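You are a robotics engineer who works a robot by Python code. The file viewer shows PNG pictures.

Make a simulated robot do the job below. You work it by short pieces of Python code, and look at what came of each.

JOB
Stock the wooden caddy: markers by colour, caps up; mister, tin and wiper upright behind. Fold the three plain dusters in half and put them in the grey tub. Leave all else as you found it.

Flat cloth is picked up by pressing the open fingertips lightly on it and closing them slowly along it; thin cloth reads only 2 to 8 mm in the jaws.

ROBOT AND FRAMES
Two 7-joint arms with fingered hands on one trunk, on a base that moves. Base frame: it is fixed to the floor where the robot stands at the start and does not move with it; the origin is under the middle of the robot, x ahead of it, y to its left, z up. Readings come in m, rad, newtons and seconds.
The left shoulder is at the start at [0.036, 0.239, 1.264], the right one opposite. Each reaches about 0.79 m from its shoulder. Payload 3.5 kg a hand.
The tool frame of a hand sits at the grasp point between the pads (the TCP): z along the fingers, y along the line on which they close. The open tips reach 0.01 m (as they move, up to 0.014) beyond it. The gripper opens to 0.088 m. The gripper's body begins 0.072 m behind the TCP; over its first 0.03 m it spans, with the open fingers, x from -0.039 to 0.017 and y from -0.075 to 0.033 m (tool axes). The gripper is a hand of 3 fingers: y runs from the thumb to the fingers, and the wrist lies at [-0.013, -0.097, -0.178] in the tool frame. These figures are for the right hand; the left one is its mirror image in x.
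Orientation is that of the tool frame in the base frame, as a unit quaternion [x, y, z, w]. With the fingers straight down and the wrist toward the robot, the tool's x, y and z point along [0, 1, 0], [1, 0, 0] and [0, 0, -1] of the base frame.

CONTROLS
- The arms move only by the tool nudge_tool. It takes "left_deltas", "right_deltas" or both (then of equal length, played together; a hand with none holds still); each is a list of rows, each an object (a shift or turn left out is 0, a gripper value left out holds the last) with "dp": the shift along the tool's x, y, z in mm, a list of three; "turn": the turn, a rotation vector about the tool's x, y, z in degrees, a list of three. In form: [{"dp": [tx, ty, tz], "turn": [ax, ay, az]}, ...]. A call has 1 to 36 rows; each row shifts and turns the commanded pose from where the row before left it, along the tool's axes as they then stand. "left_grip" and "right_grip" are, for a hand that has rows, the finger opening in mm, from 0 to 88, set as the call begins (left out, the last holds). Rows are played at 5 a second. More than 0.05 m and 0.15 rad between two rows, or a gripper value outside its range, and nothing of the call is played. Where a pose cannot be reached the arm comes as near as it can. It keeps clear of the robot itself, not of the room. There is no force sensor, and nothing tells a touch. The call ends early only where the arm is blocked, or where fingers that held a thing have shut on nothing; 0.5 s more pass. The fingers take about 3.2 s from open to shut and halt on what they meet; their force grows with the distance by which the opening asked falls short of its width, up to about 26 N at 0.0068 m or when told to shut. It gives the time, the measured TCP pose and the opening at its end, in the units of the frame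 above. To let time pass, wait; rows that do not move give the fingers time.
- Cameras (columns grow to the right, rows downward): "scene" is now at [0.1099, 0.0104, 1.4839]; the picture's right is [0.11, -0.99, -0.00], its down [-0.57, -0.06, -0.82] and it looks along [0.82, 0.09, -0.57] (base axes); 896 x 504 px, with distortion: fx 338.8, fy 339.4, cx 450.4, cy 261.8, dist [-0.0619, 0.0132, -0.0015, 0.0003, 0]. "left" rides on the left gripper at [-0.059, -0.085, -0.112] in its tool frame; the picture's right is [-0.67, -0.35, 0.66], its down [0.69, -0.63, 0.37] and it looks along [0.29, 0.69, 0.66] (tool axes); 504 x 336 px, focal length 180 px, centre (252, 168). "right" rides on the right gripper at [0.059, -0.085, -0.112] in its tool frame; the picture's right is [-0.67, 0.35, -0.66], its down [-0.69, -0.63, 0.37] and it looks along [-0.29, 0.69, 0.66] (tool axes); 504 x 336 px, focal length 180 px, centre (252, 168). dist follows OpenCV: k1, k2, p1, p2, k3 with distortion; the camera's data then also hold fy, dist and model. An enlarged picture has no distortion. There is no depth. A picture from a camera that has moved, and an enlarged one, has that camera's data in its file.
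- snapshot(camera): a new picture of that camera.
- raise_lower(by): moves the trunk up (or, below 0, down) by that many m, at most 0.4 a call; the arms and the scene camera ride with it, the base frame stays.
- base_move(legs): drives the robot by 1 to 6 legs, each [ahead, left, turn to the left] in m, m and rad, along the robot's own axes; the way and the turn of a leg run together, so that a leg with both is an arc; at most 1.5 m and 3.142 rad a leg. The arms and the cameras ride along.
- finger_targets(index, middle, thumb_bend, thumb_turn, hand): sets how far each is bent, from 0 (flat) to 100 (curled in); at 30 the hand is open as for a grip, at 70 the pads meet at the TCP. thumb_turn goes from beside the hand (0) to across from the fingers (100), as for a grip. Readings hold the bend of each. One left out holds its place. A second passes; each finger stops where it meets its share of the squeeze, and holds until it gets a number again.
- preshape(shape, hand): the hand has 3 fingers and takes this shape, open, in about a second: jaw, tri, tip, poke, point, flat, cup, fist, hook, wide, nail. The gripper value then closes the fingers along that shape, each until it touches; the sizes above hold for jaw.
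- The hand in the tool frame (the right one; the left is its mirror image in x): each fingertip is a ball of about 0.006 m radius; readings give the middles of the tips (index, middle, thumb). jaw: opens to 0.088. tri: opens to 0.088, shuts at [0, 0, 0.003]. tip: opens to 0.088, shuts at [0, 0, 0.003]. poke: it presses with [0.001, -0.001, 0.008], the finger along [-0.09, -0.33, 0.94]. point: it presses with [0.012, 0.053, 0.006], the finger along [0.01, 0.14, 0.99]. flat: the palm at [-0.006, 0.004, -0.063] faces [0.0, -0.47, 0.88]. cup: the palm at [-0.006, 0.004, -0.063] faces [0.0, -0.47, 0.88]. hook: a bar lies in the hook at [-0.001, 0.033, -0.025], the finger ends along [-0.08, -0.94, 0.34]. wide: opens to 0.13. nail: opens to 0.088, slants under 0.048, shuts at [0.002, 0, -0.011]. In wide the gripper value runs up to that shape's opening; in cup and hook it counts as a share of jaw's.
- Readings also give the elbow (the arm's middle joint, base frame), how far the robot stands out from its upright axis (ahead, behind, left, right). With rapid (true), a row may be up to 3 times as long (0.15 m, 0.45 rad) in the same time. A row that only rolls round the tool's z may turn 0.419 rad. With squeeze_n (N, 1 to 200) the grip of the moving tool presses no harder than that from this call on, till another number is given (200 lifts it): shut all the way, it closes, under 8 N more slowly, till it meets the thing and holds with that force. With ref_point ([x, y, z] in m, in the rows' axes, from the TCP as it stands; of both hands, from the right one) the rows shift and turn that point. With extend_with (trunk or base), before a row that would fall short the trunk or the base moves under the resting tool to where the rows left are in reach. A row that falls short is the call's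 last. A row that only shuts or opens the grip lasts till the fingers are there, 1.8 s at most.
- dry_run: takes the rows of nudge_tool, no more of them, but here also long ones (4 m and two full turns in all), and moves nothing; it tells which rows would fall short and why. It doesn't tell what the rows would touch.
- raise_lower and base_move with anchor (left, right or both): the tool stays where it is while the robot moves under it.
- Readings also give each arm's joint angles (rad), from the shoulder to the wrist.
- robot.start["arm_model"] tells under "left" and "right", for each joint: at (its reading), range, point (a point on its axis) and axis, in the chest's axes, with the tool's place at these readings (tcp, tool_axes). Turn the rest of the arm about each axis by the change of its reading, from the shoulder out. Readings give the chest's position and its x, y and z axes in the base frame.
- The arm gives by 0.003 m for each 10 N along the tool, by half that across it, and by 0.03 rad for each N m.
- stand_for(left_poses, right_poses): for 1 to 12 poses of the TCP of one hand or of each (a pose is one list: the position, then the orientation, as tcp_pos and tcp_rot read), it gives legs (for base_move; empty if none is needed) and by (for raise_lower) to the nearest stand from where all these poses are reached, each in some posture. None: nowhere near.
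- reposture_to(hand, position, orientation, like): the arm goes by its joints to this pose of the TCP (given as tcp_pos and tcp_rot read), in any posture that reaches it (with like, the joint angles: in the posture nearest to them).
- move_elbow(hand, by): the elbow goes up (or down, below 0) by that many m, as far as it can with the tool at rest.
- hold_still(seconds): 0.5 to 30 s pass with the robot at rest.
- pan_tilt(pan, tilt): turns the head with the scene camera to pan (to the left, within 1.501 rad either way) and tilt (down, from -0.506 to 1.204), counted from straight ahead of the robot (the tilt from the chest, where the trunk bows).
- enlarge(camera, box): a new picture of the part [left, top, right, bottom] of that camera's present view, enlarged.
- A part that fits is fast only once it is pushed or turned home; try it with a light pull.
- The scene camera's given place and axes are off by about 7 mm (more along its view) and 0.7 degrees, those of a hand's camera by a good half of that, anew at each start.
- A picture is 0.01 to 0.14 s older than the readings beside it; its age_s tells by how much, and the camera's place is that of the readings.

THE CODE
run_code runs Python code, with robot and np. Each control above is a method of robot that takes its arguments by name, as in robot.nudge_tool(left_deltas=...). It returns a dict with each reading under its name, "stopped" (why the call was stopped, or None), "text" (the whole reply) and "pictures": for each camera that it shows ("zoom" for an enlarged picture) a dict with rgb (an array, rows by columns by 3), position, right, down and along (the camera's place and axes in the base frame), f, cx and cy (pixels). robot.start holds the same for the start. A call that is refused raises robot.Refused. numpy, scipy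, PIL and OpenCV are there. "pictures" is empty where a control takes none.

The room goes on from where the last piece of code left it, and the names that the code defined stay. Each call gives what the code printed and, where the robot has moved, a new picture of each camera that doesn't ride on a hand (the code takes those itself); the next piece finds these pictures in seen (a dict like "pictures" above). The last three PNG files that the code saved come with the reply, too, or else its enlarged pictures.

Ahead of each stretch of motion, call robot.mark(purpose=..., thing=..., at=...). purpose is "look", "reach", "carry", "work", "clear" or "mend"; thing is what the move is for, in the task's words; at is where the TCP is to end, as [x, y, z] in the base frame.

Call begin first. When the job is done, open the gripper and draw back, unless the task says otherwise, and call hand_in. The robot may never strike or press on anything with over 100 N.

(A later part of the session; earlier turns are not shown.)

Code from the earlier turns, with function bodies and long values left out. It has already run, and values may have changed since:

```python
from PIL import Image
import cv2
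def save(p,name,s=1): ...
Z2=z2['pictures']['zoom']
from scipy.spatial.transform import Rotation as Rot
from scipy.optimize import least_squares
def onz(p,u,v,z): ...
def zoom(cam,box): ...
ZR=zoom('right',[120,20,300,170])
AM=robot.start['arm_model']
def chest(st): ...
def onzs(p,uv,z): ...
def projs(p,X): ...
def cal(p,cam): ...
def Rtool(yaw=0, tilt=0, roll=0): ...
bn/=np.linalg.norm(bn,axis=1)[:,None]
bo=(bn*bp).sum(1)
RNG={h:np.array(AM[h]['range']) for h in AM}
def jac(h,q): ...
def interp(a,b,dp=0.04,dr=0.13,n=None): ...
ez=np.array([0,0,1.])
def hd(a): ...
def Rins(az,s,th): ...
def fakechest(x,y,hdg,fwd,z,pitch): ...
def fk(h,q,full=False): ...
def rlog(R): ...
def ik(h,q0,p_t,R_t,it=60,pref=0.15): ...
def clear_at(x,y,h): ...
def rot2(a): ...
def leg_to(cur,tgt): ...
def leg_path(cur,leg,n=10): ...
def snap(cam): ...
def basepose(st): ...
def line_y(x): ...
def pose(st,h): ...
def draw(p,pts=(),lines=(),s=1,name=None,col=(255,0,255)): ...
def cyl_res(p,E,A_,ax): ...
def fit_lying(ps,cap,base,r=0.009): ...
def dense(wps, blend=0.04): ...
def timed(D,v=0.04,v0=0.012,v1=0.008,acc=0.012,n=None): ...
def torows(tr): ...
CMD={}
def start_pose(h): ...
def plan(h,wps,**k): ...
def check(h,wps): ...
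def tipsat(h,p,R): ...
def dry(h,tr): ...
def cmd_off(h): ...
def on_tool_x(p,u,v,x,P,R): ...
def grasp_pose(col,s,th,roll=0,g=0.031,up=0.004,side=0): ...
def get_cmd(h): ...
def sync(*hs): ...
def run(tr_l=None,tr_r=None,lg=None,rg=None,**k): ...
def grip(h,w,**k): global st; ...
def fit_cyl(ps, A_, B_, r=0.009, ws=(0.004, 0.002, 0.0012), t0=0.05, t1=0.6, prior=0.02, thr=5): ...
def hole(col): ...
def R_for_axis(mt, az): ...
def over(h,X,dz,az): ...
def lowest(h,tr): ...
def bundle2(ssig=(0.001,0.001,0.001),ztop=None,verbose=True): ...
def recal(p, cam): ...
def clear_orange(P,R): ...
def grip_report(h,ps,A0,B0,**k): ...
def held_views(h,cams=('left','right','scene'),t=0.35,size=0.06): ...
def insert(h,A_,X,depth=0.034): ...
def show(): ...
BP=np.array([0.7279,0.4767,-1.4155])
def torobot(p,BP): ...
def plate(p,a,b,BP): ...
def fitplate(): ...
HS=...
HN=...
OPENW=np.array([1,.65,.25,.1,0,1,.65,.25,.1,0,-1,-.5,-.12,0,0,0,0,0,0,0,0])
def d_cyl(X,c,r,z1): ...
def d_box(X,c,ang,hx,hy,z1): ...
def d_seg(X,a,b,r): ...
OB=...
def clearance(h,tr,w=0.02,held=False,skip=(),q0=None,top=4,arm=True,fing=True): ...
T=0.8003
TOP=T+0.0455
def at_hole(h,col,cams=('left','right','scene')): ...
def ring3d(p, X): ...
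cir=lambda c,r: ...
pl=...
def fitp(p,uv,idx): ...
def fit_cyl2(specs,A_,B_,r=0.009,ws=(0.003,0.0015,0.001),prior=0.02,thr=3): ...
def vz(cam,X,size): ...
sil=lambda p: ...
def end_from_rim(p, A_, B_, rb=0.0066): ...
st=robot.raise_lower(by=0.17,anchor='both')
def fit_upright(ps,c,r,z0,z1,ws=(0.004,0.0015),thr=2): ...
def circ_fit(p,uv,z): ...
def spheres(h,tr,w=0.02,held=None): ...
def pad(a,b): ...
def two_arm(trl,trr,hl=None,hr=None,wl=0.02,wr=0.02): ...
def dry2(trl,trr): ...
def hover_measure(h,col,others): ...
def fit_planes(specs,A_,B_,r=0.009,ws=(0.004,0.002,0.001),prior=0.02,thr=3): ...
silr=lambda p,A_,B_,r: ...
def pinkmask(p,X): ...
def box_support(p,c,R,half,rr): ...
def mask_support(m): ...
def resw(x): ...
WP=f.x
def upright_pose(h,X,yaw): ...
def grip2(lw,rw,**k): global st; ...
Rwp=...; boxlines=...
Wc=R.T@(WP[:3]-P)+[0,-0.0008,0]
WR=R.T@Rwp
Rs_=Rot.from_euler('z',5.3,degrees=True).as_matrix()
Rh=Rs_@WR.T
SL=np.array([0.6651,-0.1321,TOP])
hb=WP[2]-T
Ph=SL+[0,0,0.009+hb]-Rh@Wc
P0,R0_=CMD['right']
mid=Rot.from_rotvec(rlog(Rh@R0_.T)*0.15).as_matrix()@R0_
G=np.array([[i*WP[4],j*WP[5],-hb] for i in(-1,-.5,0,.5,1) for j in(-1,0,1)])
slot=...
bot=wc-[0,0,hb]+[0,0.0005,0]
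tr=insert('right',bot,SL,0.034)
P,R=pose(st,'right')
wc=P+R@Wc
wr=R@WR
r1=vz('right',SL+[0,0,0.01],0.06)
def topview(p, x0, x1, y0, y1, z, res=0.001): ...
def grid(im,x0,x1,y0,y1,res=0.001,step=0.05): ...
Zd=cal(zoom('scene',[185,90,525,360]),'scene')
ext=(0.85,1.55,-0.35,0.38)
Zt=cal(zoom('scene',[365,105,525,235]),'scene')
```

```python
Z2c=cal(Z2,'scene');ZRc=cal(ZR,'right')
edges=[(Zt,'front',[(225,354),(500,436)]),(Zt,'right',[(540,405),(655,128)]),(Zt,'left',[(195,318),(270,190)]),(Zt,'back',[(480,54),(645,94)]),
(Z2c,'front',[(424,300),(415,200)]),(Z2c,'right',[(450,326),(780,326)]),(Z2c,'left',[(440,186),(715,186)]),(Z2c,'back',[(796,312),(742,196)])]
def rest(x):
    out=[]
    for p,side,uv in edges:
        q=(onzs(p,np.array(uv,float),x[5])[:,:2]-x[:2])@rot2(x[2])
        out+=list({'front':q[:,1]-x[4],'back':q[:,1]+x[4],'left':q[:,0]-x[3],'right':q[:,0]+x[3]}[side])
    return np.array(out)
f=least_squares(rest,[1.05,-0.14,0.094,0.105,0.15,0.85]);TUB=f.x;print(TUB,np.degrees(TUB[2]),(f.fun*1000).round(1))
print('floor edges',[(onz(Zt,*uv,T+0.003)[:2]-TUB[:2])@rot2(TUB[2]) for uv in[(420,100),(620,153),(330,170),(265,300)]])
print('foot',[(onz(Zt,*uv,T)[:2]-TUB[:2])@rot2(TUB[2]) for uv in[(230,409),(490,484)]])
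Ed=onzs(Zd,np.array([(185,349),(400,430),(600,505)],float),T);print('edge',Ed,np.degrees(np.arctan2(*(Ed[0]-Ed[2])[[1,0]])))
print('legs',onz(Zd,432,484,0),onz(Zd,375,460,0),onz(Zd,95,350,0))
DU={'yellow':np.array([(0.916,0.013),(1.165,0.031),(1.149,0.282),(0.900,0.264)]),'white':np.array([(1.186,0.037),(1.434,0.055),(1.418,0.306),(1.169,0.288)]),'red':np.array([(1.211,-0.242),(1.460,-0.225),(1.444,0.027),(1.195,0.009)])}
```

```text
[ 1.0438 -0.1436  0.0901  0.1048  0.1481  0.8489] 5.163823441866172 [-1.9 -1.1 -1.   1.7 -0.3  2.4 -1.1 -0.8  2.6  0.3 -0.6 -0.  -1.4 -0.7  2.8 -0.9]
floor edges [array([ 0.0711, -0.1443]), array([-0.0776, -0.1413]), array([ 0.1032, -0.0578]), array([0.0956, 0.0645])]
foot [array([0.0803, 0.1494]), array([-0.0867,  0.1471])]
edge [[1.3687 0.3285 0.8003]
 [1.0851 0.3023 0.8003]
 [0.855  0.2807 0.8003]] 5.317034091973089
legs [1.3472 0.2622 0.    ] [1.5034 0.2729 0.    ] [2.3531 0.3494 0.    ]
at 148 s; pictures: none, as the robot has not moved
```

```python
TA=np.radians(5.3);EU=np.array([np.cos(TA),np.sin(TA),0]);EV=np.array([np.sin(TA),-np.cos(TA),0]);O0=np.array([0.855,0.2807,0])
def uvz(u,v,z): return O0+EU*u+EV*v+ez*z
def to_uv(X): X=np.atleast_2d(X)[:,:2]-O0[:2];return np.c_[X@EU[:2],X@EV[:2]]
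TUV=to_uv(TUB[:2])[0];print('tub',TUV,{k:to_uv(v.mean(0))[0] for k,v in DU.items()})
def trunk(by):
    b=[-0.185,-0.15,-0.015,0];f=lambda y:np.interp(by,b,y)
    return f([0.046,0.030,-0.011,-0.0153]),f([1.068,1.109,1.245,1.26]),f([0.246,0.192,0.054,0.042]),f([0.203,0.194,0.164,0.16]),f([0.833,0.87,1.0,1.015])
def Rcloth(h,th,yaw=0,roll=0,base=5.3):
    # closing line along the table, wrist to the hand's own side, leaning toward the robot by th
    if h=='right': return Rtool(base-yaw,0,roll)@Rot.from_euler('y',-th,degrees=True).as_matrix()
    return Rtool(base+180+yaw,0,roll)@Rot.from_euler('y',th,degrees=True).as_matrix()
print(Rcloth('left',30)[:,2],Rcloth('right',30)[:,2])
def tubd(X):
    q=np.abs((X[:,:2]-TUB[:2])@rot2(TUB[2]))-[0.103,0.146];d2=np.abs(np.linalg.norm(np.maximum(q,0),axis=1)+np.minimum(q.max(1),0))-0.002;b=X[:,2]-0.85
    return np.where(b>0,np.hypot(np.maximum(d2,0),b),d2)
OB['tub']=tubd;OB['tray']=lambda X:d_box(X,np.array([1.95,0.05]),TA,0.48,0.3,0.86)
OB['wall']=lambda X:0.603-to_uv(X)[:,1]
OB['table']=lambda X:d_box(X,uvz(0.14,0.3,0),TA,0.45,0.3,T)
def seq(name,thf,thn,yf,yn,far='left',gf=0.095,gn=0.095):
    c=to_uv(DU[name].mean(0))[0];near='right' if far=='left' else 'left';out={}
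    for h,dv,th,yw in[(far,gf,thf,yf),(near,-gn,thn,yn)]:
        R=Rcloth(h,th,yw);vt=TUV[1]-0.008+dv
        out[h]=[(uvz(c[0],c[1]+dv,0.87),R),(uvz(c[0],c[1]+dv,0.811),R),(uvz(c[0],c[1]+dv,0.985),R),(uvz(TUV[0]-0.068,vt,0.985),R),(uvz(TUV[0]-0.068,vt,0.925),R),(uvz(TUV[0]+0.045,vt,0.82),R)]
    return out
def evalstand(u0,D,phi,by,cfg,verbose=True):
    fw,cz,pt,pf,pz=trunk(by);B0=uvz(u0,-D,0);hdg=-84.7-phi;c,Rc=fakechest(B0[0],B0[1],hdg,fw,cz,pt)
    pp=(pl[:,:2]+[pf-0.16,0])@rot2(np.radians(hdg)).T+B0[:2];txt='plate gap %.3f'%(-to_uv(pp)[:,1].max())
    def dbody(X):
        q=(X[:,:2]-B0[:2])@rot2(np.radians(hdg));e=np.maximum.reduce([q[:,0]-pf,(q[:,0]-pf+0.013)*0.7+(np.abs(q[:,1])-0.113)*0.7,np.abs(q[:,1])-0.15]);d1=np.maximum(e,X[:,2]-pz)
        q=(X-c)@Rc;d2=np.maximum.reduce([q[:,0]-0.135,np.abs(q[:,1])-0.15,q[:,2]-0.3]);return np.minimum(d1,d2)
    for name,k in cfg.items():
        s=seq(name,*k);txt+='\n  '+name
        for h in('left','right'):
            q=np.array(QSEED[h]);q=ik(h,q,Rc.T@(s[h][0][0]-c),Rc.T@s[h][0][1],100)[0];worst=0;mm=9;ex=9;bd=9;env={};hs=HS.copy();hs[:,0]*=(1 if h=='right' else -1)
            for a,b in zip(s[h][:-1],s[h][1:]):
                for p,R in interp(a,b,0.06):
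                    q,ep,er,P=ik(h,q,Rc.T@(p-c),Rc.T@R,20,pref=0.05);worst=max(worst,ep+er/4);ex=min(ex,q[3]);m_=np.minimum(q-RNG[h][:,0],RNG[h][:,1]-q);m_[3]=RNG[h][3,1]-q[3];mm=min(mm,m_.min());P=P@Rc.T+c
                    X=np.vstack([(p+hs[:,:3]@R.T)[12:]]+[P[5]+(P[3]-P[5])*t for t in(.25,.5,.75,1)]);r=np.r_[hs[12:,3],[.052]*3,.06];bd=min(bd,(dbody(X)-r).min())
                    for kk,f in OB.items(): env[kk]=min(env.get(kk,9),(f(X)-r).min())
            e=min(env,key=env.get);txt+=' | %s err %.3f marg %.2f elbow %.2f body %d %s %d'%(h[0],worst,mm,ex,bd*1000,e,env[e]*1000)
    print((u0,D,phi,by),txt)
QSEED={h:st[h+'_joint angles'] for h in('left','right')}
cfg={'yellow':(35,3,0,0),'white':(35,3,0,0),'red':(35,20,0,0)}
for stand in[(0.28,0.215,12,-0.14),(0.26,0.215,15,-0.14),(0.28,0.215,8,-0.16),(0.28,0.2,12,-0.08)]: evalstand(*stand,cfg)
```

```text
tub [0.1488 0.4399] {'yellow': array([0.1644, 0.149 ]), 'white': array([0.4348, 0.15  ]), 'red': array([0.4346, 0.4304])}
[ 0.0462 -0.4979 -0.866 ] [ 0.0462 -0.4979 -0.866 ]
(0.28, 0.215, 12, -0.14) plate gap 0.011
  yellow | l err 0.020 marg 0.35 elbow 0.08 body 113 tub 14 | r err 0.008 marg 0.02 elbow 1.02 body 27 tub 30
  white | l err 0.020 marg 0.02 elbow 0.13 body 114 tub 14 | r err 0.001 marg 0.02 elbow 1.02 body -76 tub 30
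  red | l err 0.020 marg 0.53 elbow 0.19 body 137 tub 14 | r err 0.000 marg 0.02 elbow 0.62 body 42 tub 16
(0.26, 0.215, 15, -0.14) plate gap 0.010
  yellow | l err 0.000 marg 0.25 elbow 0.50 body 104 tub 14 | r err 0.000 marg 0.03 elbow 0.88 body 33 tub 30
  white | l err 0.016 marg 0.02 elbow 0.50 body 116 tub 14 | r err 0.005 marg 0.02 elbow 0.88 body -87 tub 30
  red | l err 0.000 marg 0.61 elbow 0.50 body 137 tub 14 | r err 0.091 marg 0.02 elbow 0.20 body 50 tub 16
(0.28, 0.215, 8, -0.16) plate gap 0.010
  yellow | l err 1.675 marg 0.02 elbow 0.05 body -137 tub 14 | r err 0.061 marg 0.02 elbow 1.24 body 29 tub 30
  white | l err 1.661 marg 0.02 elbow 0.05 body -137 tub 14 | r err 0.000 marg 0.12 elbow 1.25 body -4 tub 30
  red | l err 1.652 marg 0.02 elbow 0.05 body -137 tub 14 | r err 0.001 marg 0.02 elbow 0.93 body 17 tub 16
(0.28, 0.2, 12, -0.08) plate gap 0.009
  yellow | l err 0.037 marg 0.38 elbow 0.08 body 106 tub 14 | r err 0.000 marg 0.04 elbow 0.82 body 60 tub 30
  white | l err 0.037 marg 0.04 elbow 0.05 body 106 tub 14 | r err 0.000 marg 0.02 elbow 0.82 body -25 tub 30
  red | l err 0.037 marg 0.39 elbow 0.09 body 106 tub 14 | r err 0.055 marg 0.02 elbow 0.20 body 82 tub 16
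at 148 s; pictures: none, as the robot has not moved
```

```python
for h in('left','right'):
    p,R,P,Ax=fk(h,AM[h]['at'],True);print(h,'wrist in tool',R.T@(P[5]-p),'shoulder',P[1],P[0],P[2])
print('max reach',[round(np.linalg.norm(np.diff(fk('left',[1.4,0.3,-1,a,2,-1,0],True)[2][[1,5]],axis=0)),4) for a in(0.04,0.2,0.4,0.6,0.8,2.0,2.2,2.4)])
WT={'right':np.array([-0.013,-0.097,-0.178]),'left':np.array([0.013,-0.097,-0.178])}
def standinfo(u0,D,phi,by):
    fw,cz,pt,pf,pz=trunk(by);B0=uvz(u0,-D,0);hdg=-84.7-phi;c,Rc=fakechest(B0[0],B0[1],hdg,fw,cz,pt);r2=rot2(np.radians(hdg))
    gap=-to_uv((pl[:,:2]+[pf-0.16,0])@r2.T+B0[:2])[:,1].max()
    leg=np.array([(1.333,0.275),(1.362,0.278),(0.59,0.203),(0.618,0.206),(0.597,0.709),(0.617,0.79),(1.49,0.285)]);lg=((((leg-B0[:2])@r2)@bn.T)-bo).max(-1).min()
    S={h:c+Rc@[0.05,s*0.239,0.005] for h,s in(('left',1),('right',-1))}
    def dbody(X):
        q=(X[:,:2]-B0[:2])@r2;e=np.maximum.reduce([q[:,0]-pf,(q[:,0]-pf+0.013)*0.7+(np.abs(q[:,1])-0.113)*0.7,np.abs(q[:,1])-0.15]);d1=np.maximum(e,X[:,2]-pz)
        q=(X-c)@Rc;d2=np.maximum.reduce([q[:,0]-0.135,np.abs(q[:,1])-0.15,q[:,2]-0.3]);return np.minimum(d1,d2)
    return gap,lg,S,dbody,c,Rc
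def posescore(h,p,R,S,dbody):
    d=np.linalg.norm(p+R@WT[h]-S[h]);hs=HS[[18,19]].copy();hs[:,0]*=(1 if h=='right' else -1)
    return min(0.585-d,(d-0.22)*0.5,(dbody(p+hs[:,:3]@R.T)-hs[:,3]).min()*0.7)
res=[]
for far in('right','left'):
  near='left' if far=='right' else 'right';TF=(20,30,40) if far=='right' else(20,30);TN=(0,10,20)
  RC={(h,t,y):Rcloth(h,t,y) for h in('left','right') for t in(0,10,20,30,40) for y in(0,15)}
  for by in(0,-0.08,-0.13,-0.17):
    for phi in range(-25,26,5):
      D=0.2+0.022-standinfo(0.3,0.2,phi,by)[0]
      for u0 in np.arange(0.12,0.5,0.02):
        gap,lg,S,db,c,Rc=standinfo(u0,D,phi,by)
        if lg<0.012: continue
        def best(h,pts,ths): return max((min(posescore(h,p,RC[h,t,y],S,db) for p in pts)-0.0001*t-0.0003*y,t,y) for t in ths for y in(0,15))
        sc={}
        for nm in DU:
            cc=to_uv(DU[nm].mean(0))[0];sc[nm]=(best(far,[uvz(cc[0],cc[1]+0.095,0.811)],TF),best(near,[uvz(cc[0],cc[1]-0.095,0.811),uvz(cc[0],cc[1]-0.095,0.98)],TN))
        tp=lambda dv:[uvz(TUV[0]-0.068,TUV[1]-0.005+dv,0.925),uvz(TUV[0]+0.045,TUV[1]-0.005+dv,0.82)]
        sc['tub']=(best(far,tp(0.095),TF),best(near,tp(-0.095),TN))
        res.append((far,by,phi,round(u0,2),round(D,3),{k:min(v[0][0],v[1][0]) for k,v in sc.items()},sc))
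for keys in[('yellow','white','red','tub'),('yellow','white','tub'),('yellow','tub'),('white','tub'),('red','tub'),('red',),('tub',)]:
    print(keys)
    for r in sorted(res,key=lambda r:-min(r[5][k] for k in keys))[:3]: print('  ',r[:5],{k:(round(r[5][k]*1000),r[6][k][0][1:],r[6][k][1][1:]) for k in keys})
```

```text
left wrist in tool [ 0.0127 -0.0968 -0.1779] shoulder [0.0507 0.2386 0.0063] [0.0371 0.1728 0.0011] [ 0.1121  0.2482 -0.0593]
right wrist in tool [-0.0128 -0.0969 -0.1778] shoulder [ 0.0444 -0.2402  0.0024] [ 0.0371 -0.1732  0.0011] [ 0.0744 -0.2272 -0.0818]
max reach [np.float64(0.5882), np.float64(0.59), np.float64(0.5869), np.float64(0.578), np.float64(0.5633), np.float64(0.366), np.float64(0.318), np.float64(0.2669)]
('yellow', 'white', 'red', 'tub')
   ('right', -0.17, -20, np.float64(0.22), np.float64(0.236)) {'yellow': (17, (20, 0), (0, 0)), 'white': (49, (20, 0), (0, 0)), 'red': (-14, (40, 0), (20, 15)), 'tub': (-13, (40, 15), (20, 15))}
   ('right', -0.17, -15, np.float64(0.26), np.float64(0.234)) {'yellow': (10, (20, 0), (0, 0)), 'white': (35, (20, 0), (0, 0)), 'red': (-14, (40, 0), (20, 15)), 'tub': (-15, (40, 15), (20, 15))}
   ('right', -0.17, -25, np.float64(0.18), np.float64(0.239)) {'yellow': (27, (20, 0), (0, 0)), 'white': (65, (20, 0), (0, 0)), 'red': (-17, (40, 0), (20, 15)), 'tub': (-15, (40, 15), (20, 15))}
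('yellow', 'white', 'tub')
   ('right', -0.17, -20, np.float64(0.12), np.float64(0.236)) {'yellow': (40, (20, 0), (0, 0)), 'white': (65, (40, 0), (0, 0)), 'tub': (33, (40, 15), (20, 15))}
   ('right', -0.17, -15, np.float64(0.14), np.float64(0.234)) {'yellow': (31, (20, 0), (0, 0)), 'white': (50, (40, 0), (0, 0)), 'tub': (37, (40, 15), (20, 15))}
   ('left', -0.17, 20, np.float64(0.18), np.float64(0.236)) {'yellow': (33, (20, 0), (0, 0)), 'white': (31, (20, 0), (0, 0)), 'tub': (31, (30, 15), (20, 15))}
('yellow', 'tub')
   ('right', -0.17, -20, np.float64(0.12), np.float64(0.236)) {'yellow': (40, (20, 0), (0, 0)), 'tub': (33, (40, 15), (20, 15))}
   ('right', -0.17, -15, np.float64(0.14), np.float64(0.234)) {'yellow': (31, (20, 0), (0, 0)), 'tub': (37, (40, 15), (20, 15))}
   ('left', -0.17, 20, np.float64(0.18), np.float64(0.236)) {'yellow': (33, (20, 0), (0, 0)), 'tub': (31, (30, 15), (20, 15))}
('white', 'tub')
   ('right', -0.17, -15, np.float64(0.16), np.float64(0.234)) {'white': (46, (30, 0), (0, 0)), 'tub': (38, (40, 15), (20, 15))}
   ('right', -0.17, -15, np.float64(0.14), np.float64(0.234)) {'white': (50, (40, 0), (0, 0)), 'tub': (37, (40, 15), (20, 15))}
   ('left', -0.17, 15, np.float64(0.12), np.float64(0.234)) {'white': (45, (20, 0), (20, 15)), 'tub': (33, (30, 15), (20, 15))}
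('red', 'tub')
   ('right', -0.17, -20, np.float64(0.22), np.float64(0.236)) {'red': (-14, (40, 0), (20, 15)), 'tub': (-13, (40, 15), (20, 15))}
   ('right', -0.17, -15, np.float64(0.26), np.float64(0.234)) {'red': (-14, (40, 0), (20, 15)), 'tub': (-15, (40, 15), (20, 15))}
   ('right', -0.17, -25, np.float64(0.18), np.float64(0.239)) {'red': (-17, (40, 0), (20, 15)), 'tub': (-15, (40, 15), (20, 15))}
('red',)
   ('right', -0.17, -20, np.float64(0.38), np.float64(0.236)) {'red': (57, (40, 15), (20, 15))}
   ('right', -0.17, -15, np.float64(0.44), np.float64(0.234)) {'red': (57, (40, 15), (20, 15))}
   ('right', -0.17, -15, np.float64(0.46), np.float64(0.234)) {'red': (56, (40, 15), (20, 15))}
('tub',)
   ('right', -0.17, -15, np.float64(0.16), np.float64(0.234)) {'tub': (38, (40, 15), (20, 15))}
   ('right', -0.17, -10, np.float64(0.2), np.float64(0.231)) {'tub': (37, (40, 15), (20, 15))}
   ('right', -0.17, -15, np.float64(0.14), np.float64(0.234)) {'tub': (37, (40, 15), (20, 15))}
at 148 s; pictures: none, as the robot has not moved
```

```python
TIPS={'right':np.array([[0.005,0.031,0.003],[-0.0095,0.031,0.0035],[0,-0.032,0.0028]]),'left':np.array([[-0.005,0.031,0.003],[0.0095,0.031,0.0033],[0,-0.032,0.0028]])}
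def pinch_pose(h,u,v,ztip,th,yaw=0,base=4.0):
    best=None
    for roll in np.arange(-6,6.01,0.25):
        R=Rcloth(h,th,yaw,roll,base);z=(TIPS[h]@R.T)[:,2];e=abs(min(z[:2])-z[2])
        if best is None or e<best[0]: best=(e,R,z.min())
    e,R,zl=best;mid=R@[0,0,0.003];X=uvz(u,v,0)
    return np.array([X[0]-mid[0],X[1]-mid[1],ztip-zl]),R
def walk(h,q,c,Rc,wps,db,label=''):
    hs=HS.copy();hs[:,0]*=(1 if h=='right' else -1);p,R=fk(h,q);cur=(c+Rc@p,Rc@R);out=[]
    for k,tg in enumerate(wps):
        worst=0;mm=9;ex=9;bd=9;env={}
        for p,R in interp(cur,tg,0.025,0.1):
            q,ep,er,P=ik(h,q,Rc.T@(p-c),Rc.T@R,30,pref=0.04);worst=max(worst,ep+er/4);ex=min(ex,q[3]);m_=np.minimum(q-RNG[h][:,0],RNG[h][:,1]-q);m_[3]=RNG[h][3,1]-q[3];mm=min(mm,m_.min());P=P@Rc.T+c
            X=np.vstack([p+hs[:,:3]@R.T]+[P[5]+(P[3]-P[5])*t for t in(.25,.5,.75,1)]);r=np.r_[hs[:,3],[.052]*3,.06];bd=min(bd,(db(X)-r).min())
            for kk,f in OB.items():
                d=f(X)-r;env[kk]=min(env.get(kk,9),d[12:].min() if kk=='table' else d.min())
        cur=tg;e=min(env,key=env.get);out.append('%s%.2f/%.1f/b%d/%s%d'%('ERR%.3f '%worst if worst>0.002 else '',mm,ex,bd*1000,e[:5],env[e]*1000))
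    print(label,h[0],' | '.join(out));return q
def cloth_wps(name,thf,thn,gf=0.095,gn=0.095,yf=0,yn=0):
    cc=to_uv(DU[name].mean(0))[0];out={}
    for h,dv,th,yw in[('right',gf,thf,yf),('left',-gn,thn,yn)]:
        p,R=pinch_pose(h,cc[0],cc[1]+dv,0.807,th,yw);vt=TUV[1]-0.004+dv;o=p-uvz(cc[0],cc[1]+dv,0.807)
        out[h]=[(p+[0,0,0.07],R),(p,R),(p+[0,0,0.17],R),(uvz(TUV[0]-0.066,vt,0.975)+o,R),(uvz(TUV[0]-0.066,vt,0.91)+o,R),(uvz(TUV[0]+0.04,vt,0.815)+o,R)]
    return out
for stand,thf,thn in[((0.16,0.234,-15,-0.17),30,8),((0.15,0.236,-13,-0.17),35,8),((0.17,0.234,-10,-0.17),35,8)]:
    gap,lg,S,db,c,Rc=standinfo(*stand);print(stand,thf,thn,'gap %.3f leg %.3f'%(gap,lg));q=dict(QSEED)
    for h in q: q[h]=np.array(q[h])
    for nm in('yellow','white'):
        w=cloth_wps(nm,thf,thn)
        for h in('right','left'): q[h]=walk(h,q[h],c,Rc,[(w[h][0][0]+[0,0,0.1],w[h][0][1])]+w[h]+[(w[h][-1][0]+[0,0,0.12],w[h][-1][1])],db,nm)
```

```text
(0.16, 0.234, -15, -0.17) 30 8 gap 0.022 leg 0.117
yellow r 0.11/1.4/b79/table-138 | 0.10/2.4/b88/tub45 | 0.14/2.3/b111/table31 | 0.10/2.3/b79/tub33 | 0.02/1.1/b94/wall57 | 0.26/1.1/b195/miste38 | 0.31/0.9/b141/tub14 | 0.36/0.9/b134/tub26
yellow l 0.16/1.8/b28/table-4 | 0.18/2.3/b34/table105 | 0.20/2.3/b46/table35 | 0.18/2.3/b28/table59 | 0.29/0.6/b49/m_red95 | 0.41/0.6/b122/tub56 | 0.46/0.7/b132/tub20 | 0.54/0.9/b145/tub22
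white r 0.05/1.1/b-36/wall75 | ERR0.017 0.02/1.6/b-31/table101 | ERR0.068 0.02/1.5/b8/table31 | ERR0.048 0.02/1.5/b-34/table55 | 0.05/1.1/b-25/wall57 | 0.22/1.1/b194/miste38 | 0.28/0.9/b140/tub14 | 0.34/0.9/b133/tub26
white l 0.17/1.2/b109/tub84 | 0.14/2.4/b115/table105 | 0.17/2.3/b129/table35 | 0.14/2.3/b110/table59 | 0.19/0.6/b106/m_red95 | 0.40/0.6/b122/tub56 | 0.46/0.7/b132/tub20 | 0.55/0.9/b145/tub22
(0.15, 0.236, -13, -0.17) 35 8 gap 0.025 leg 0.113
yellow r 0.11/1.4/b84/table-138 | 0.10/2.4/b89/tub46 | 0.16/2.3/b101/table29 | 0.10/2.3/b84/tub34 | ERR0.031 0.02/1.1/b96/wall58 | 0.10/1.1/b135/miste27 | 0.23/0.9/b124/tub14 | 0.15/0.9/b115/tub25
yellow l 0.13/1.8/b31/table-4 | 0.13/2.4/b36/table105 | 0.16/2.3/b53/table35 | 0.13/2.3/b31/table59 | 0.24/0.7/b52/m_red95 | 0.52/0.8/b136/tub56 | 0.57/0.8/b145/tub20 | 0.54/1.0/b157/tub22
white r 0.16/1.1/b-26/wall76 | 0.22/1.5/b-5/table99 | 0.30/1.5/b63/table29 | 0.20/1.5/b-22/table53 | 0.09/1.1/b-8/wall58 | 0.16/1.1/b141/miste27 | 0.28/0.9/b125/tub14 | 0.19/0.9/b115/tub25
white l 0.16/1.2/b104/tub84 | 0.14/2.4/b109/table105 | 0.16/2.3/b131/table35 | 0.14/2.3/b104/table59 | 0.19/0.7/b106/m_red95 | 0.51/0.8/b136/tub56 | 0.56/0.8/b143/tub20 | 0.56/1.0/b157/tub22
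(0.17, 0.234, -10, -0.17) 35 8 gap 0.025 leg 0.125
yellow r 0.12/1.4/b86/table-138 | 0.12/2.4/b88/tub46 | 0.17/2.3/b103/table29 | 0.12/2.3/b86/tub34 | ERR0.018 0.02/1.1/b93/wall58 | 0.10/1.1/b121/miste27 | 0.22/0.8/b120/tub14 | 0.16/0.9/b119/tub25
yellow l 0.12/1.8/b22/table-4 | 0.12/2.4/b27/table105 | 0.15/2.3/b47/table35 | 0.12/2.3/b22/table59 | 0.23/0.8/b44/m_red95 | 0.57/0.8/b140/tub56 | 0.62/0.9/b146/tub20 | 0.59/1.1/b156/tub22
white r 0.17/1.1/b-24/wall76 | 0.27/1.6/b-3/table99 | 0.33/1.5/b65/table29 | 0.22/1.5/b-21/table53 | 0.12/1.1/b-7/wall58 | 0.20/1.1/b131/miste27 | 0.30/0.8/b122/tub14 | 0.22/0.9/b120/tub25
white l 0.09/1.3/b97/tub84 | 0.06/2.4/b102/table105 | 0.08/2.4/b109/table35 | 0.06/2.4/b98/table59 | 0.11/0.8/b93/m_red95 | 0.56/0.8/b141/tub56 | 0.61/0.9/b146/tub20 | 0.62/1.1/b157/tub22
at 148 s; pictures: none, as the robot has not moved
```

```python
def limits(h,q0,c,Rc,pose_,n=14):
    # the family of postures for one pose, by elbow height
    out=[];rng=np.random.default_rng(0)
    for i in range(60):
        q,ep,er,P=ik(h,np.clip(np.array(q0)+rng.normal(0,0.7,7),RNG[h][:,0]+.1,RNG[h][:,1]-.1),Rc.T@(pose_[0]-c),Rc.T@pose_[1],80,pref=0.0)
        if ep+er/4<0.001: out.append((round((c+Rc@P[3])[2],2),q.round(2)))
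    d={}
    for z,q in out: d.setdefault((round(z/0.06)*0.06,q[5]>0),q)
    for k in sorted(d): print('    z %.2f'%k[0],d[k])
gap,lg,S,db,c,Rc=standinfo(0.16,0.235,-13,-0.17);w=cloth_wps('yellow',32,8)
for h in('right','left'):
    for i in(1,2,3,5): print(h,i);limits(h,QSEED[h],c,Rc,w[h][i])
```

```text
right 1
    z 0.84 [ 0.58  0.74 -0.57  2.27  0.98 -1.37 -0.01]
    z 0.96 [ 0.96  1.07 -1.05  2.28  0.8  -1.05  0.37]
    z 1.02 [ 1.11  1.12 -1.22  2.29  0.73 -0.98  0.49]
    z 1.08 [ 1.36  1.16 -1.52  2.29  0.59 -0.89  0.71]
    z 1.14 [ 1.7   1.12 -1.91  2.29  0.36 -0.81  1.07]
    z 1.20 [ 2.04  0.96 -2.32  2.28  0.07 -0.81  1.58]
    z 1.20 [ 2.21  0.77 -2.55  2.27  2.59  0.88 -1.63]
right 2
    z 0.84 [ 0.89  0.15 -0.01  2.36  1.9  -2.84  0.58]
    z 1.02 [ 1.2   1.11 -0.65  2.38  1.5  -1.46  0.41]
    z 1.08 [ 1.34  1.22 -0.84  2.38  1.45 -1.29  0.43]
    z 1.14 [ 1.45  1.27 -0.96  2.39  1.42 -1.19  0.44]
    z 1.20 [ 1.87  1.37 -1.47  2.4   1.28 -0.91  0.52]
    z 1.26 [ 2.27  1.34 -1.94  2.4   1.11 -0.68  0.66]
    z 1.32 [ 2.73  1.09 -2.51  2.38  0.46 -0.38  1.32]
right 3
    z 0.96 [ 1.34  0.3   0.52  1.08  1.14 -2.   -0.87]
    z 1.08 [ 1.42  0.96 -0.77  1.09  1.96 -1.19 -0.86]
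    z 1.14 [ 1.72  1.08 -1.42  1.1   2.38 -0.87 -1.07]
    z 1.14 [ 1.8   1.09 -1.59  1.1  -1.05  0.8   1.56]
    z 1.20 [ 2.15  0.97 -2.35  1.09 -0.09  0.66  1.09]
right 5
    z 0.96 [ 1.19  0.36 -0.17  0.83  1.25 -1.18 -1.06]
    z 1.02 [ 1.47  0.68 -1.28  0.85  2.05 -0.64 -1.11]
    z 1.08 [ 1.78  0.64 -2.1   0.84 -0.11  0.41  1.15]
    z 1.14 [ 1.9   0.52 -2.55  0.84  0.69  0.5   0.68]
left 1
    z 0.78 [ 0.44 -0.04 -0.67  2.25  2.84  2.38  1.54]
    z 0.84 [ 0.79  0.33 -0.9   2.27  1.43 -1.82  0.27]
    z 0.90 [ 1.1   0.53 -1.16  2.28  1.35 -1.41  0.35]
    z 0.96 [ 1.12  0.54 -1.18  2.28  1.34 -1.38  0.36]
    z 1.02 [ 1.46  0.63 -1.47  2.29  1.21 -1.01  0.49]
    z 1.08 [ 1.67  0.63 -1.66  2.29  1.09 -0.81  0.62]
    z 1.14 [ 1.84  0.6  -1.81  2.28  0.93 -0.65  0.79]
    z 1.20 [ 2.32  0.36 -2.21  2.27  2.81  0.43 -1.32]
    z 1.26 [ 2.43  0.26 -2.3   2.26  2.48  0.5  -0.94]
left 2
    z 0.90 [ 1.17  0.09 -0.53  2.31  2.18 -2.52  1.01]
    z 0.96 [ 1.34  0.36 -0.69  2.32  1.97 -1.97  0.76]
    z 1.02 [ 1.4   0.43 -0.74  2.33  1.94 -1.84  0.72]
    z 1.08 [ 1.55  0.58 -0.88  2.33  1.88 -1.54  0.63]
    z 1.14 [ 1.75  0.71 -1.08  2.34  1.84 -1.23  0.55]
    z 1.20 [ 1.9   0.77 -1.22  2.34  1.82 -1.04  0.5 ]
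    z 1.26 [ 2.31  0.83 -1.63  2.35  1.82 -0.56  0.34]
    z 1.32 [ 2.66  0.75 -1.98  2.34  2.22 -0.17 -0.17]
    z 1.38 [ 2.73  0.72 -2.05  2.34  2.74 -0.11 -0.71]
left 3
    z 1.08 [ 1.8   0.   -0.72  0.7   1.95 -1.59 -0.43]
    z 1.08 [ 1.74 -0.37  0.38  0.7   2.84  2.02  1.33]
    z 1.14 [ 1.9   0.09 -1.07  0.71  2.26 -1.4  -0.52]
    z 1.20 [ 2.39 -0.03 -2.55  0.7   0.27  1.17  1.33]
left 5
    z 0.96 [ 1.37  0.19 -0.76  0.98  1.81 -1.47 -0.64]
    z 0.96 [ 1.24 -0.3   0.25  0.97  2.84  2.04  1.06]
    z 1.02 [ 1.51  0.31 -1.12  0.98  2.08 -1.22 -0.72]
    z 1.08 [ 1.71  0.36 -1.54  0.99  2.47 -0.97 -0.92]
    z 1.14 [ 2.13  0.14 -2.52  0.97  0.36  0.86  1.01]
at 148 s; pictures: none, as the robot has not moved
```

```python
import inspect
print(TUB, TUV, DU, TIPS, HS, HN, OPENW)
p=snap('scene'); save(p,'s.png',1.5)
```

```text
[ 1.0438 -0.1436  0.0901  0.1048  0.1481  0.8489] [0.1488 0.4399] {'yellow': array([[0.916, 0.013],
       [1.165, 0.031],
       [1.149, 0.282],
       [0.9  , 0.264]]), 'white': array([[1.186, 0.037],
       [1.434, 0.055],
       [1.418, 0.306],
       [1.169, 0.288]]), 'red': array([[ 1.211, -0.242],
       [ 1.46 , -0.225],
       [ 1.444,  0.027],
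       [ 1.195,  0.009]])} {'right': array([[ 0.005 ,  0.031 ,  0.003 ],
       [-0.0095,  0.031 ,  0.0035],
       [ 0.    , -0.032 ,  0.0028]]), 'left': array([[-0.005 ,  0.031 ,  0.003 ],
       [ 0.0095,  0.031 ,  0.0033],
       [ 0.    , -0.032 ,  0.0028]])} [[ 0.005  0.016  0.003  0.006]
 [ 0.006  0.025 -0.011  0.008]
 [ 0.007  0.031 -0.03   0.008]
 [ 0.008  0.027 -0.048  0.008]
 [ 0.008  0.022 -0.067  0.011]
 [-0.009  0.016  0.003  0.006]
 [-0.01   0.028 -0.012  0.008]
 [-0.011  0.04  -0.033  0.008]
 [-0.012  0.032 -0.05   0.009]
 [-0.013  0.022 -0.069  0.011]
 [ 0.    -0.017  0.003  0.006]
 [ 0.    -0.03  -0.012  0.009]
 [-0.002 -0.03  -0.037  0.011]
 [ 0.    -0.028 -0.06   0.017]
 [-0.005  0.    -0.08   0.025]
 [-0.008 -0.025 -0.1    0.028]
 [-0.012 -0.048 -0.125  0.04 ]
 [-0.013 -0.07  -0.15   0.047]
 [-0.013 -0.097 -0.178  0.058]
 [ 0.064 -0.097 -0.124  0.02 ]
 [ 0.035 -0.08  -0.125  0.012]] ['itip', 'iDIP', 'iPIP', 'iP1', 'iMCP', 'mtip', 'mDIP', 'mPIP', 'mP1', 'mMCP', 'ttip', 'tIP', 'tMCP', 'thenar', 'palm', 'palm2', 'flange', 'neck', 'wrist', 'cam', 'brk'] [ 1.    0.65  0.25  0.1   0.    1.    0.65  0.25  0.1   0.   -1.   -0.5  -0.12  0.    0.    0.    0.    0.    0.    0.    0.  ]
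at 148 s; pictures: s.png
```

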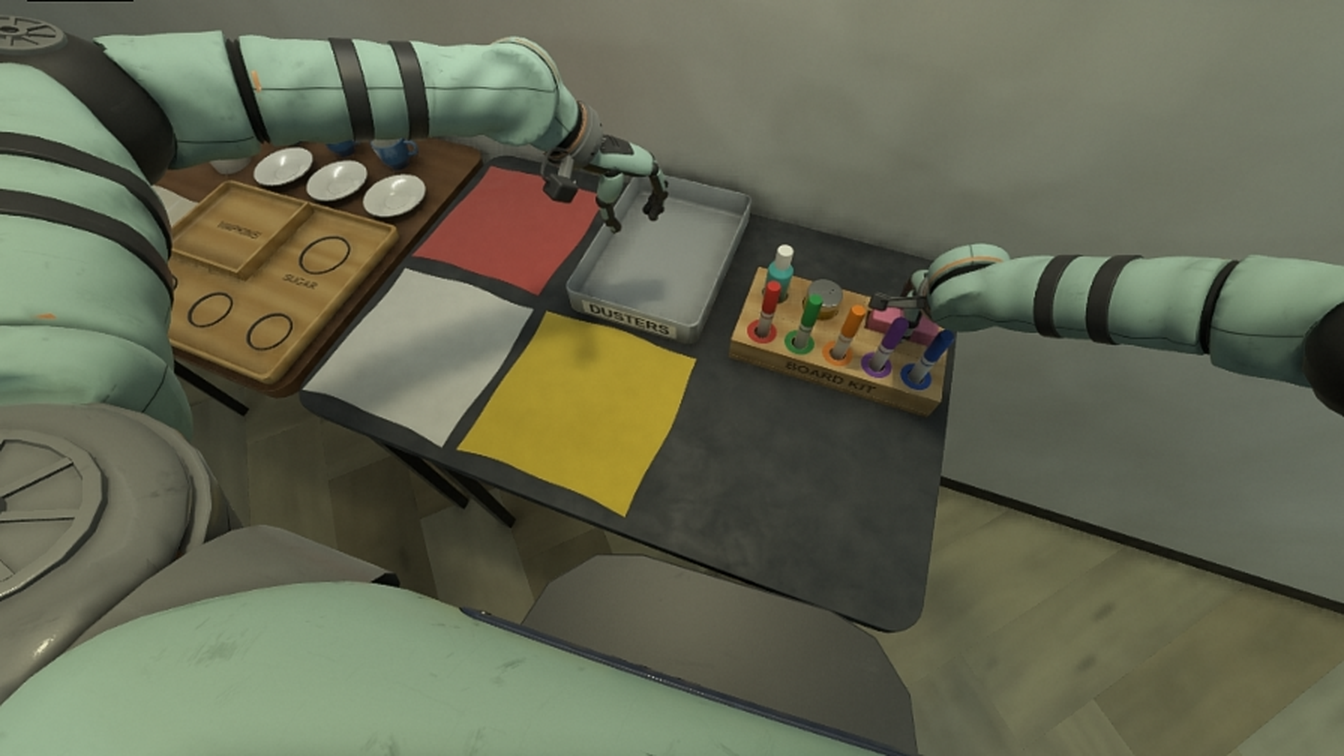

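```python
A=np.r_[uvz(0.16,-0.235,0)[:2],np.radians(-71.7)];print('A',A)
def xfer(P,R,frm,to):
    Rz=Rot.from_euler('z',to[2]-frm[2]).as_matrix()
    return Rz@(P-[frm[0],frm[1],0])+[to[0],to[1],0],Rz@R
W=cloth_wps('yellow',30,8)
hov={h:xfer(W[h][1][0]+[0,0,{'right':0.175,'left':0.14}[h]],W[h][1][1],A,BP) for h in W}
for h in hov: print(h,hov[h][0],W[h][1][0])
pr,Rr=CMD['right']
trr=plan('right',[(pr+[0,0,0.125],Rr,0.03),hov['right']])
trl=plan('left',[hov['left']])
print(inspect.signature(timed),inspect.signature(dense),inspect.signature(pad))
qr=clearance('right',trr,0.05);ql=clearance('left',trl,0.05);two_arm(trl,trr,wl=0.05,wr=0.05);print(dry2(trl,trr),qr,ql)
c,Rc=chest(st)
for h,q in(('right',qr),('left',ql)):
    P=jac(h,q)[2]@Rc.T+c;print(h,'elbow',P[3],'wrist',P[5])
print(np.round([t[0] for t in trr],3))
```

```text
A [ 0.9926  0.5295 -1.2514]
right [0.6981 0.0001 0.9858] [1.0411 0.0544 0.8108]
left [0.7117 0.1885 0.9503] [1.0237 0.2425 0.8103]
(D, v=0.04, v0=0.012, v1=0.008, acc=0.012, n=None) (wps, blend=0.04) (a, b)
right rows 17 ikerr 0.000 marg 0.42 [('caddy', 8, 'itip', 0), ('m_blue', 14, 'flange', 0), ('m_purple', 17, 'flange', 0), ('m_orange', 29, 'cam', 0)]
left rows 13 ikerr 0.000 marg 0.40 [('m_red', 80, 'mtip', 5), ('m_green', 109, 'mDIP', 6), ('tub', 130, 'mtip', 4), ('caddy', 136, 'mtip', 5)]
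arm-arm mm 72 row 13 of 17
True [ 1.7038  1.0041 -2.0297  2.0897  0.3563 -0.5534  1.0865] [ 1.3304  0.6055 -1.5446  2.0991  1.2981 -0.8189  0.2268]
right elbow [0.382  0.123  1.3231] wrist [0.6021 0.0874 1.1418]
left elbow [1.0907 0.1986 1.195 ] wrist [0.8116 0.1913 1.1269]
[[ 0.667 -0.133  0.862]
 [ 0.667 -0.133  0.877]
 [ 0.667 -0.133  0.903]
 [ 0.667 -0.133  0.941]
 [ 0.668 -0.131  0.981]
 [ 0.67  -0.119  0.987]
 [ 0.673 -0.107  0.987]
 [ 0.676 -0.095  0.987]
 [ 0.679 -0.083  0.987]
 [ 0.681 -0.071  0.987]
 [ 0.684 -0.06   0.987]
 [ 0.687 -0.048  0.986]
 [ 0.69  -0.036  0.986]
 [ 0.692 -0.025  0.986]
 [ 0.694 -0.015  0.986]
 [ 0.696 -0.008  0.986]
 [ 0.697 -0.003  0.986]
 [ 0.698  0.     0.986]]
at 148 s; pictures: scene
```

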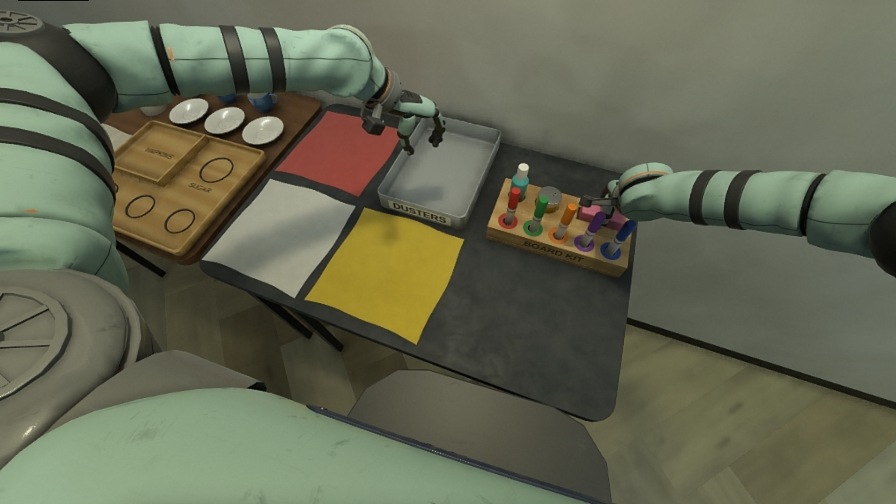

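```python
trr=plan('right',[(pr+[0,0,0.125],Rr,0.03),hov['right']])
trl=plan('left',[hov['left']],n=len(trr)-1)
two_arm(trl,trr,wl=0.05,wr=0.05)
robot.mark(purpose='clear',thing='wiper',at=[float(x) for x in hov['right'][0]])
run(trl,trr,lg=50,rg=48);show()
```

```text
arm-arm mm 77 row 17 of 17
t 152.6 rows 17 stopped None chest [0.7238, 0.4882, 1.2459]
  left [0.7116 0.1884 0.9499] err mm [-0.1 -0.1 -0.4] deg [ 0.16 -0.18 -0.25] w 0.0483 elb [1.09, 0.2, 1.198] q [1.333, 0.606, -1.548, 2.103, 1.299, -0.817, 0.229]
  right [0.698  0.0004 0.9864] err mm [-0.1  0.3  0.6] deg [ 0.15 -0.08 -0.12] w 0.0464 elb [0.38, 0.125, 1.325] q [1.703, 1.007, -2.025, 2.098, 0.365, -0.562, 1.084]
  ! ["left joints allow a turn about the tool's z of: [1.571, -1.92]", "right joints allow a turn about the tool's z of: [1.396, -2.269]"]
t 152.6 None chest [0.7238 0.4882 1.2459] pitch 0.052 out [0.49, 0.25, 0.38, 0.47] travel [-0.321, 0.134]
  left [0.7116, 0.1884, 0.9499] elb [1.09, 0.2, 1.198] q [1.333, 0.606, -1.548, 2.103, 1.299, -0.817, 0.229]
  right [0.698, 0.0004, 0.9864] elb [0.38, 0.125, 1.325] q [1.703, 1.007, -2.025, 2.098, 0.365, -0.562, 1.084]
at 153 s; pictures: scene
```

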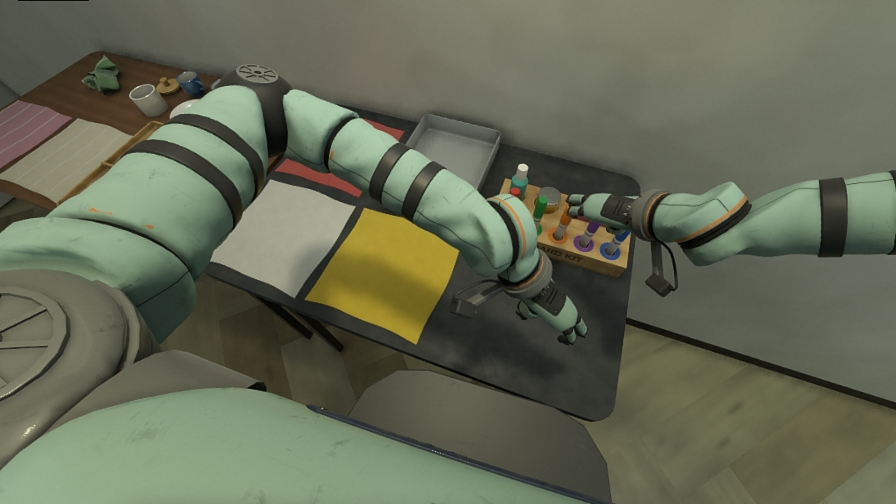

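```python
M=np.array([0.875,line_y(0.875)+0.002,BP[2]])
legs=[leg_to(BP,M),leg_to(M,A)];print(legs)
cur=BP
for lg_ in legs:
    P=leg_path(np.array(cur),lg_,6)
    for q in P: print(np.round(q,3),clear_at(*q)[:3])
    cur=P[-1]
print(standinfo(0.16,0.235,-13,-0.17)[:2])
print(st['robot x, y, heading'],basepose(st))
```

```text
[[-0.003279432104313692, 0.149405220367093, 0.0], [0.00196997012818036, 0.12066039829862298, 0.16409892632006562]]
[ 0.728  0.477 -1.416] [0.02  0.382 0.075]
[ 0.752  0.481 -1.416] [0.019 0.4   0.077]
[ 0.777  0.485 -1.416] [0.023 0.418 0.079]
[ 0.801  0.49  -1.416] [0.029 0.437 0.081]
[ 0.826  0.494 -1.416] [0.034 0.457 0.083]
[ 0.85   0.499 -1.416] [0.039 0.477 0.085]
[ 0.875  0.503 -1.416] [0.046 0.497 0.088]
[ 0.875  0.503 -1.416] [0.046 0.497 0.088]
[ 0.895  0.506 -1.388] [0.059 0.512 0.089]
[ 0.915  0.51  -1.361] [0.071 0.526 0.09 ]
[ 0.934  0.514 -1.333] [0.082 0.54  0.093]
[ 0.954  0.519 -1.306] [0.093 0.554 0.096]
[ 0.973  0.524 -1.279] [0.105 0.568 0.099]
[ 0.993  0.529 -1.251] [0.117 0.583 0.103]
(np.float64(0.023677463825847664), np.float64(0.12223151247721759))
[0.7281, 0.4758, -1.415] [ 0.7262  0.4731 -1.4157]
at 153 s; pictures: none, as the robot has not moved
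```

```python
robot.mark(purpose='reach',thing='yellow duster',at=[float(x) for x in W['right'][1][0]+[0,0,0.175]])
st=robot.base_move(legs=legs);show();print(st['robot x, y, heading'])
st=robot.pan_tilt(pan=0.0,tilt=0.85);sync();print(st['robot x, y, heading'],basepose(st))
```

```text
t 155.4 None chest [0.9931 0.5422 1.2459] pitch 0.051 out [0.49, 0.25, 0.38, 0.47] travel [-0.321, 0.133]
  left [1.0294, 0.2443, 0.95] elb [1.4, 0.316, 1.198] q [1.333, 0.606, -1.548, 2.103, 1.297, -0.819, 0.23]
  right [1.0462, 0.0566, 0.9863] elb [0.712, 0.127, 1.324] q [1.702, 1.007, -2.025, 2.1, 0.365, -0.562, 1.084]
[0.9978, 0.5313, -1.254]
left cmd-meas mm [ 0.6  0.2 -0. ] deg [ 0.01  0.06 -0.07]
right cmd-meas mm [0.2 0.3 0.3] deg [-0.03  0.01  0.03]
[0.9974, 0.5312, -1.254] [ 0.9966  0.5271 -1.2529]
at 157 s; pictures: scene
```

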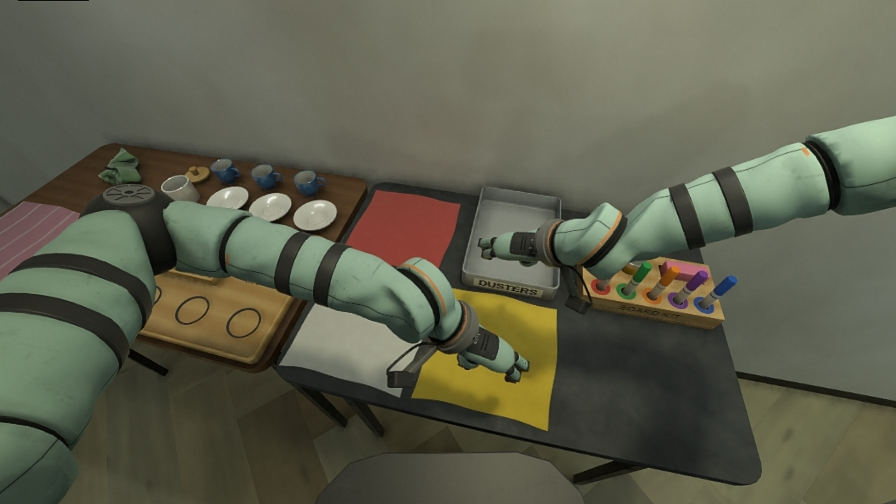

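```python
c,Rc=chest(st);hh=np.arctan2(-Rc[0,1],Rc[1,1]);BP=np.array([c[0]+0.0113*np.cos(hh),c[1]+0.0113*np.sin(hh),hh]);uvB=to_uv(np.r_[BP[:2],0])[0];phi=-84.7-np.degrees(hh);print(BP,uvB,phi)
for by in(-0.16,-0.17,-0.18):
    gap,lg_,S,db,c2,Rc2=standinfo(uvB[0],-uvB[1],phi,by);print('by',by,'gap',gap)
    for h in('right','left'):
        q=np.array(st[h+'_joint angles']);p,R=CMD[h]
        for b in np.linspace(-0.015,by,10):
            _,_,_,_,cc,RR=standinfo(uvB[0],-uvB[1],phi,b);q,ep,er,P=ik(h,q,RR.T@(p-cc),RR.T@R,30,pref=0.04)
        print(h,q.round(2),'elbow',(P@RR.T+cc)[3].round(3),ep,er)
        walk(h,q,c2,Rc2,W[h],db,'y')
print(RNG)
```

```text
[ 0.9953  0.5309 -1.2529] [ 0.1628 -0.2361] -12.915717393660529
by -0.16 gap 0.027361806208864522
right [ 2.51  1.21 -2.27  2.35  0.88 -0.45  0.87] elbow [0.699 0.155 1.302] 1.2379706807925293e-05 0.0
y r 0.16/2.3/b91/tub45 | 0.21/2.2/b117/table31 | 0.16/2.3/b93/tub33 | ERR0.043 0.02/1.0/b98/wall57 | 0.16/1.0/b135/miste38 | 0.26/0.7/b127/tub14
left [ 1.8   0.75 -1.31  2.35  1.66 -1.    0.49] elbow [1.413 0.265 1.151] 1.2677316400788167e-05 3.8658701406686965e-05
y l 0.16/2.3/b47/table105 | 0.21/2.2/b43/table35 | 0.17/2.3/b35/table59 | 0.27/0.6/b57/m_red95 | 0.44/0.7/b131/tub56 | 0.49/0.7/b130/tub20
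by -0.17 gap 0.024855434997620263
right [ 2.6   1.22 -2.31  2.36  0.94 -0.43  0.83] elbow [0.698 0.16  1.3  ] 1.5806414502527263e-05 2.8776221871608875e-05
y r 0.14/2.4/b91/tub45 | 0.18/2.3/b109/table31 | 0.14/2.3/b86/tub33 | ERR0.069 0.02/1.0/b93/wall57 | 0.20/1.0/b143/miste38 | 0.29/0.8/b127/tub14
left [ 1.84  0.76 -1.29  2.36  1.7  -1.01  0.51] elbow [1.413 0.261 1.148] 1.3478277685429769e-05 4.1257744619808224e-05
y l 0.15/2.3/b40/table105 | 0.18/2.3/b50/table35 | 0.16/2.3/b28/table59 | 0.27/0.7/b49/m_red95 | 0.47/0.7/b131/tub56 | 0.52/0.8/b136/tub20
by -0.18 gap 0.0223490637863759
right [ 2.69  1.22 -2.35  2.37  1.01 -0.41  0.78] elbow [0.697 0.166 1.297] 2.5159201857402556e-05 7.61884408453052e-05
y r 0.12/2.4/b81/tub45 | 0.15/2.3/b100/table31 | 0.12/2.3/b75/tub33 | ERR0.098 0.02/1.1/b79/wall57 | 0.25/1.1/b151/miste38 | 0.33/0.9/b124/tub14
left [ 1.89  0.77 -1.26  2.37  1.74 -1.02  0.52] elbow [1.413 0.258 1.145] 1.4132284104684636e-05 4.3591721568711794e-05
y l 0.14/2.4/b33/table105 | 0.16/2.3/b48/table35 | 0.14/2.3/b20/table59 | 0.26/0.7/b41/m_red95 | 0.50/0.7/b129/tub56 | 0.55/0.8/b142/tub20
{'left': array([[-1.1519,  2.9671],
       [-0.4014,  2.5656],
       [-2.5656,  2.5656],
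       [ 0.0349,  2.5133],
       [-2.8623,  2.8623],
       [-2.8623,  2.8623],
       [-3.002 ,  3.002 ]]), 'right': array([[-1.1519,  2.9671],
       [-0.4014,  2.5656],
       [-2.5656,  2.5656],
       [ 0.0349,  2.5133],
       [-2.8623,  2.8623],
       [-2.8623,  2.8623],
       [-3.002 ,  3.002 ]])}
at 157 s; pictures: none, as the robot has not moved
```

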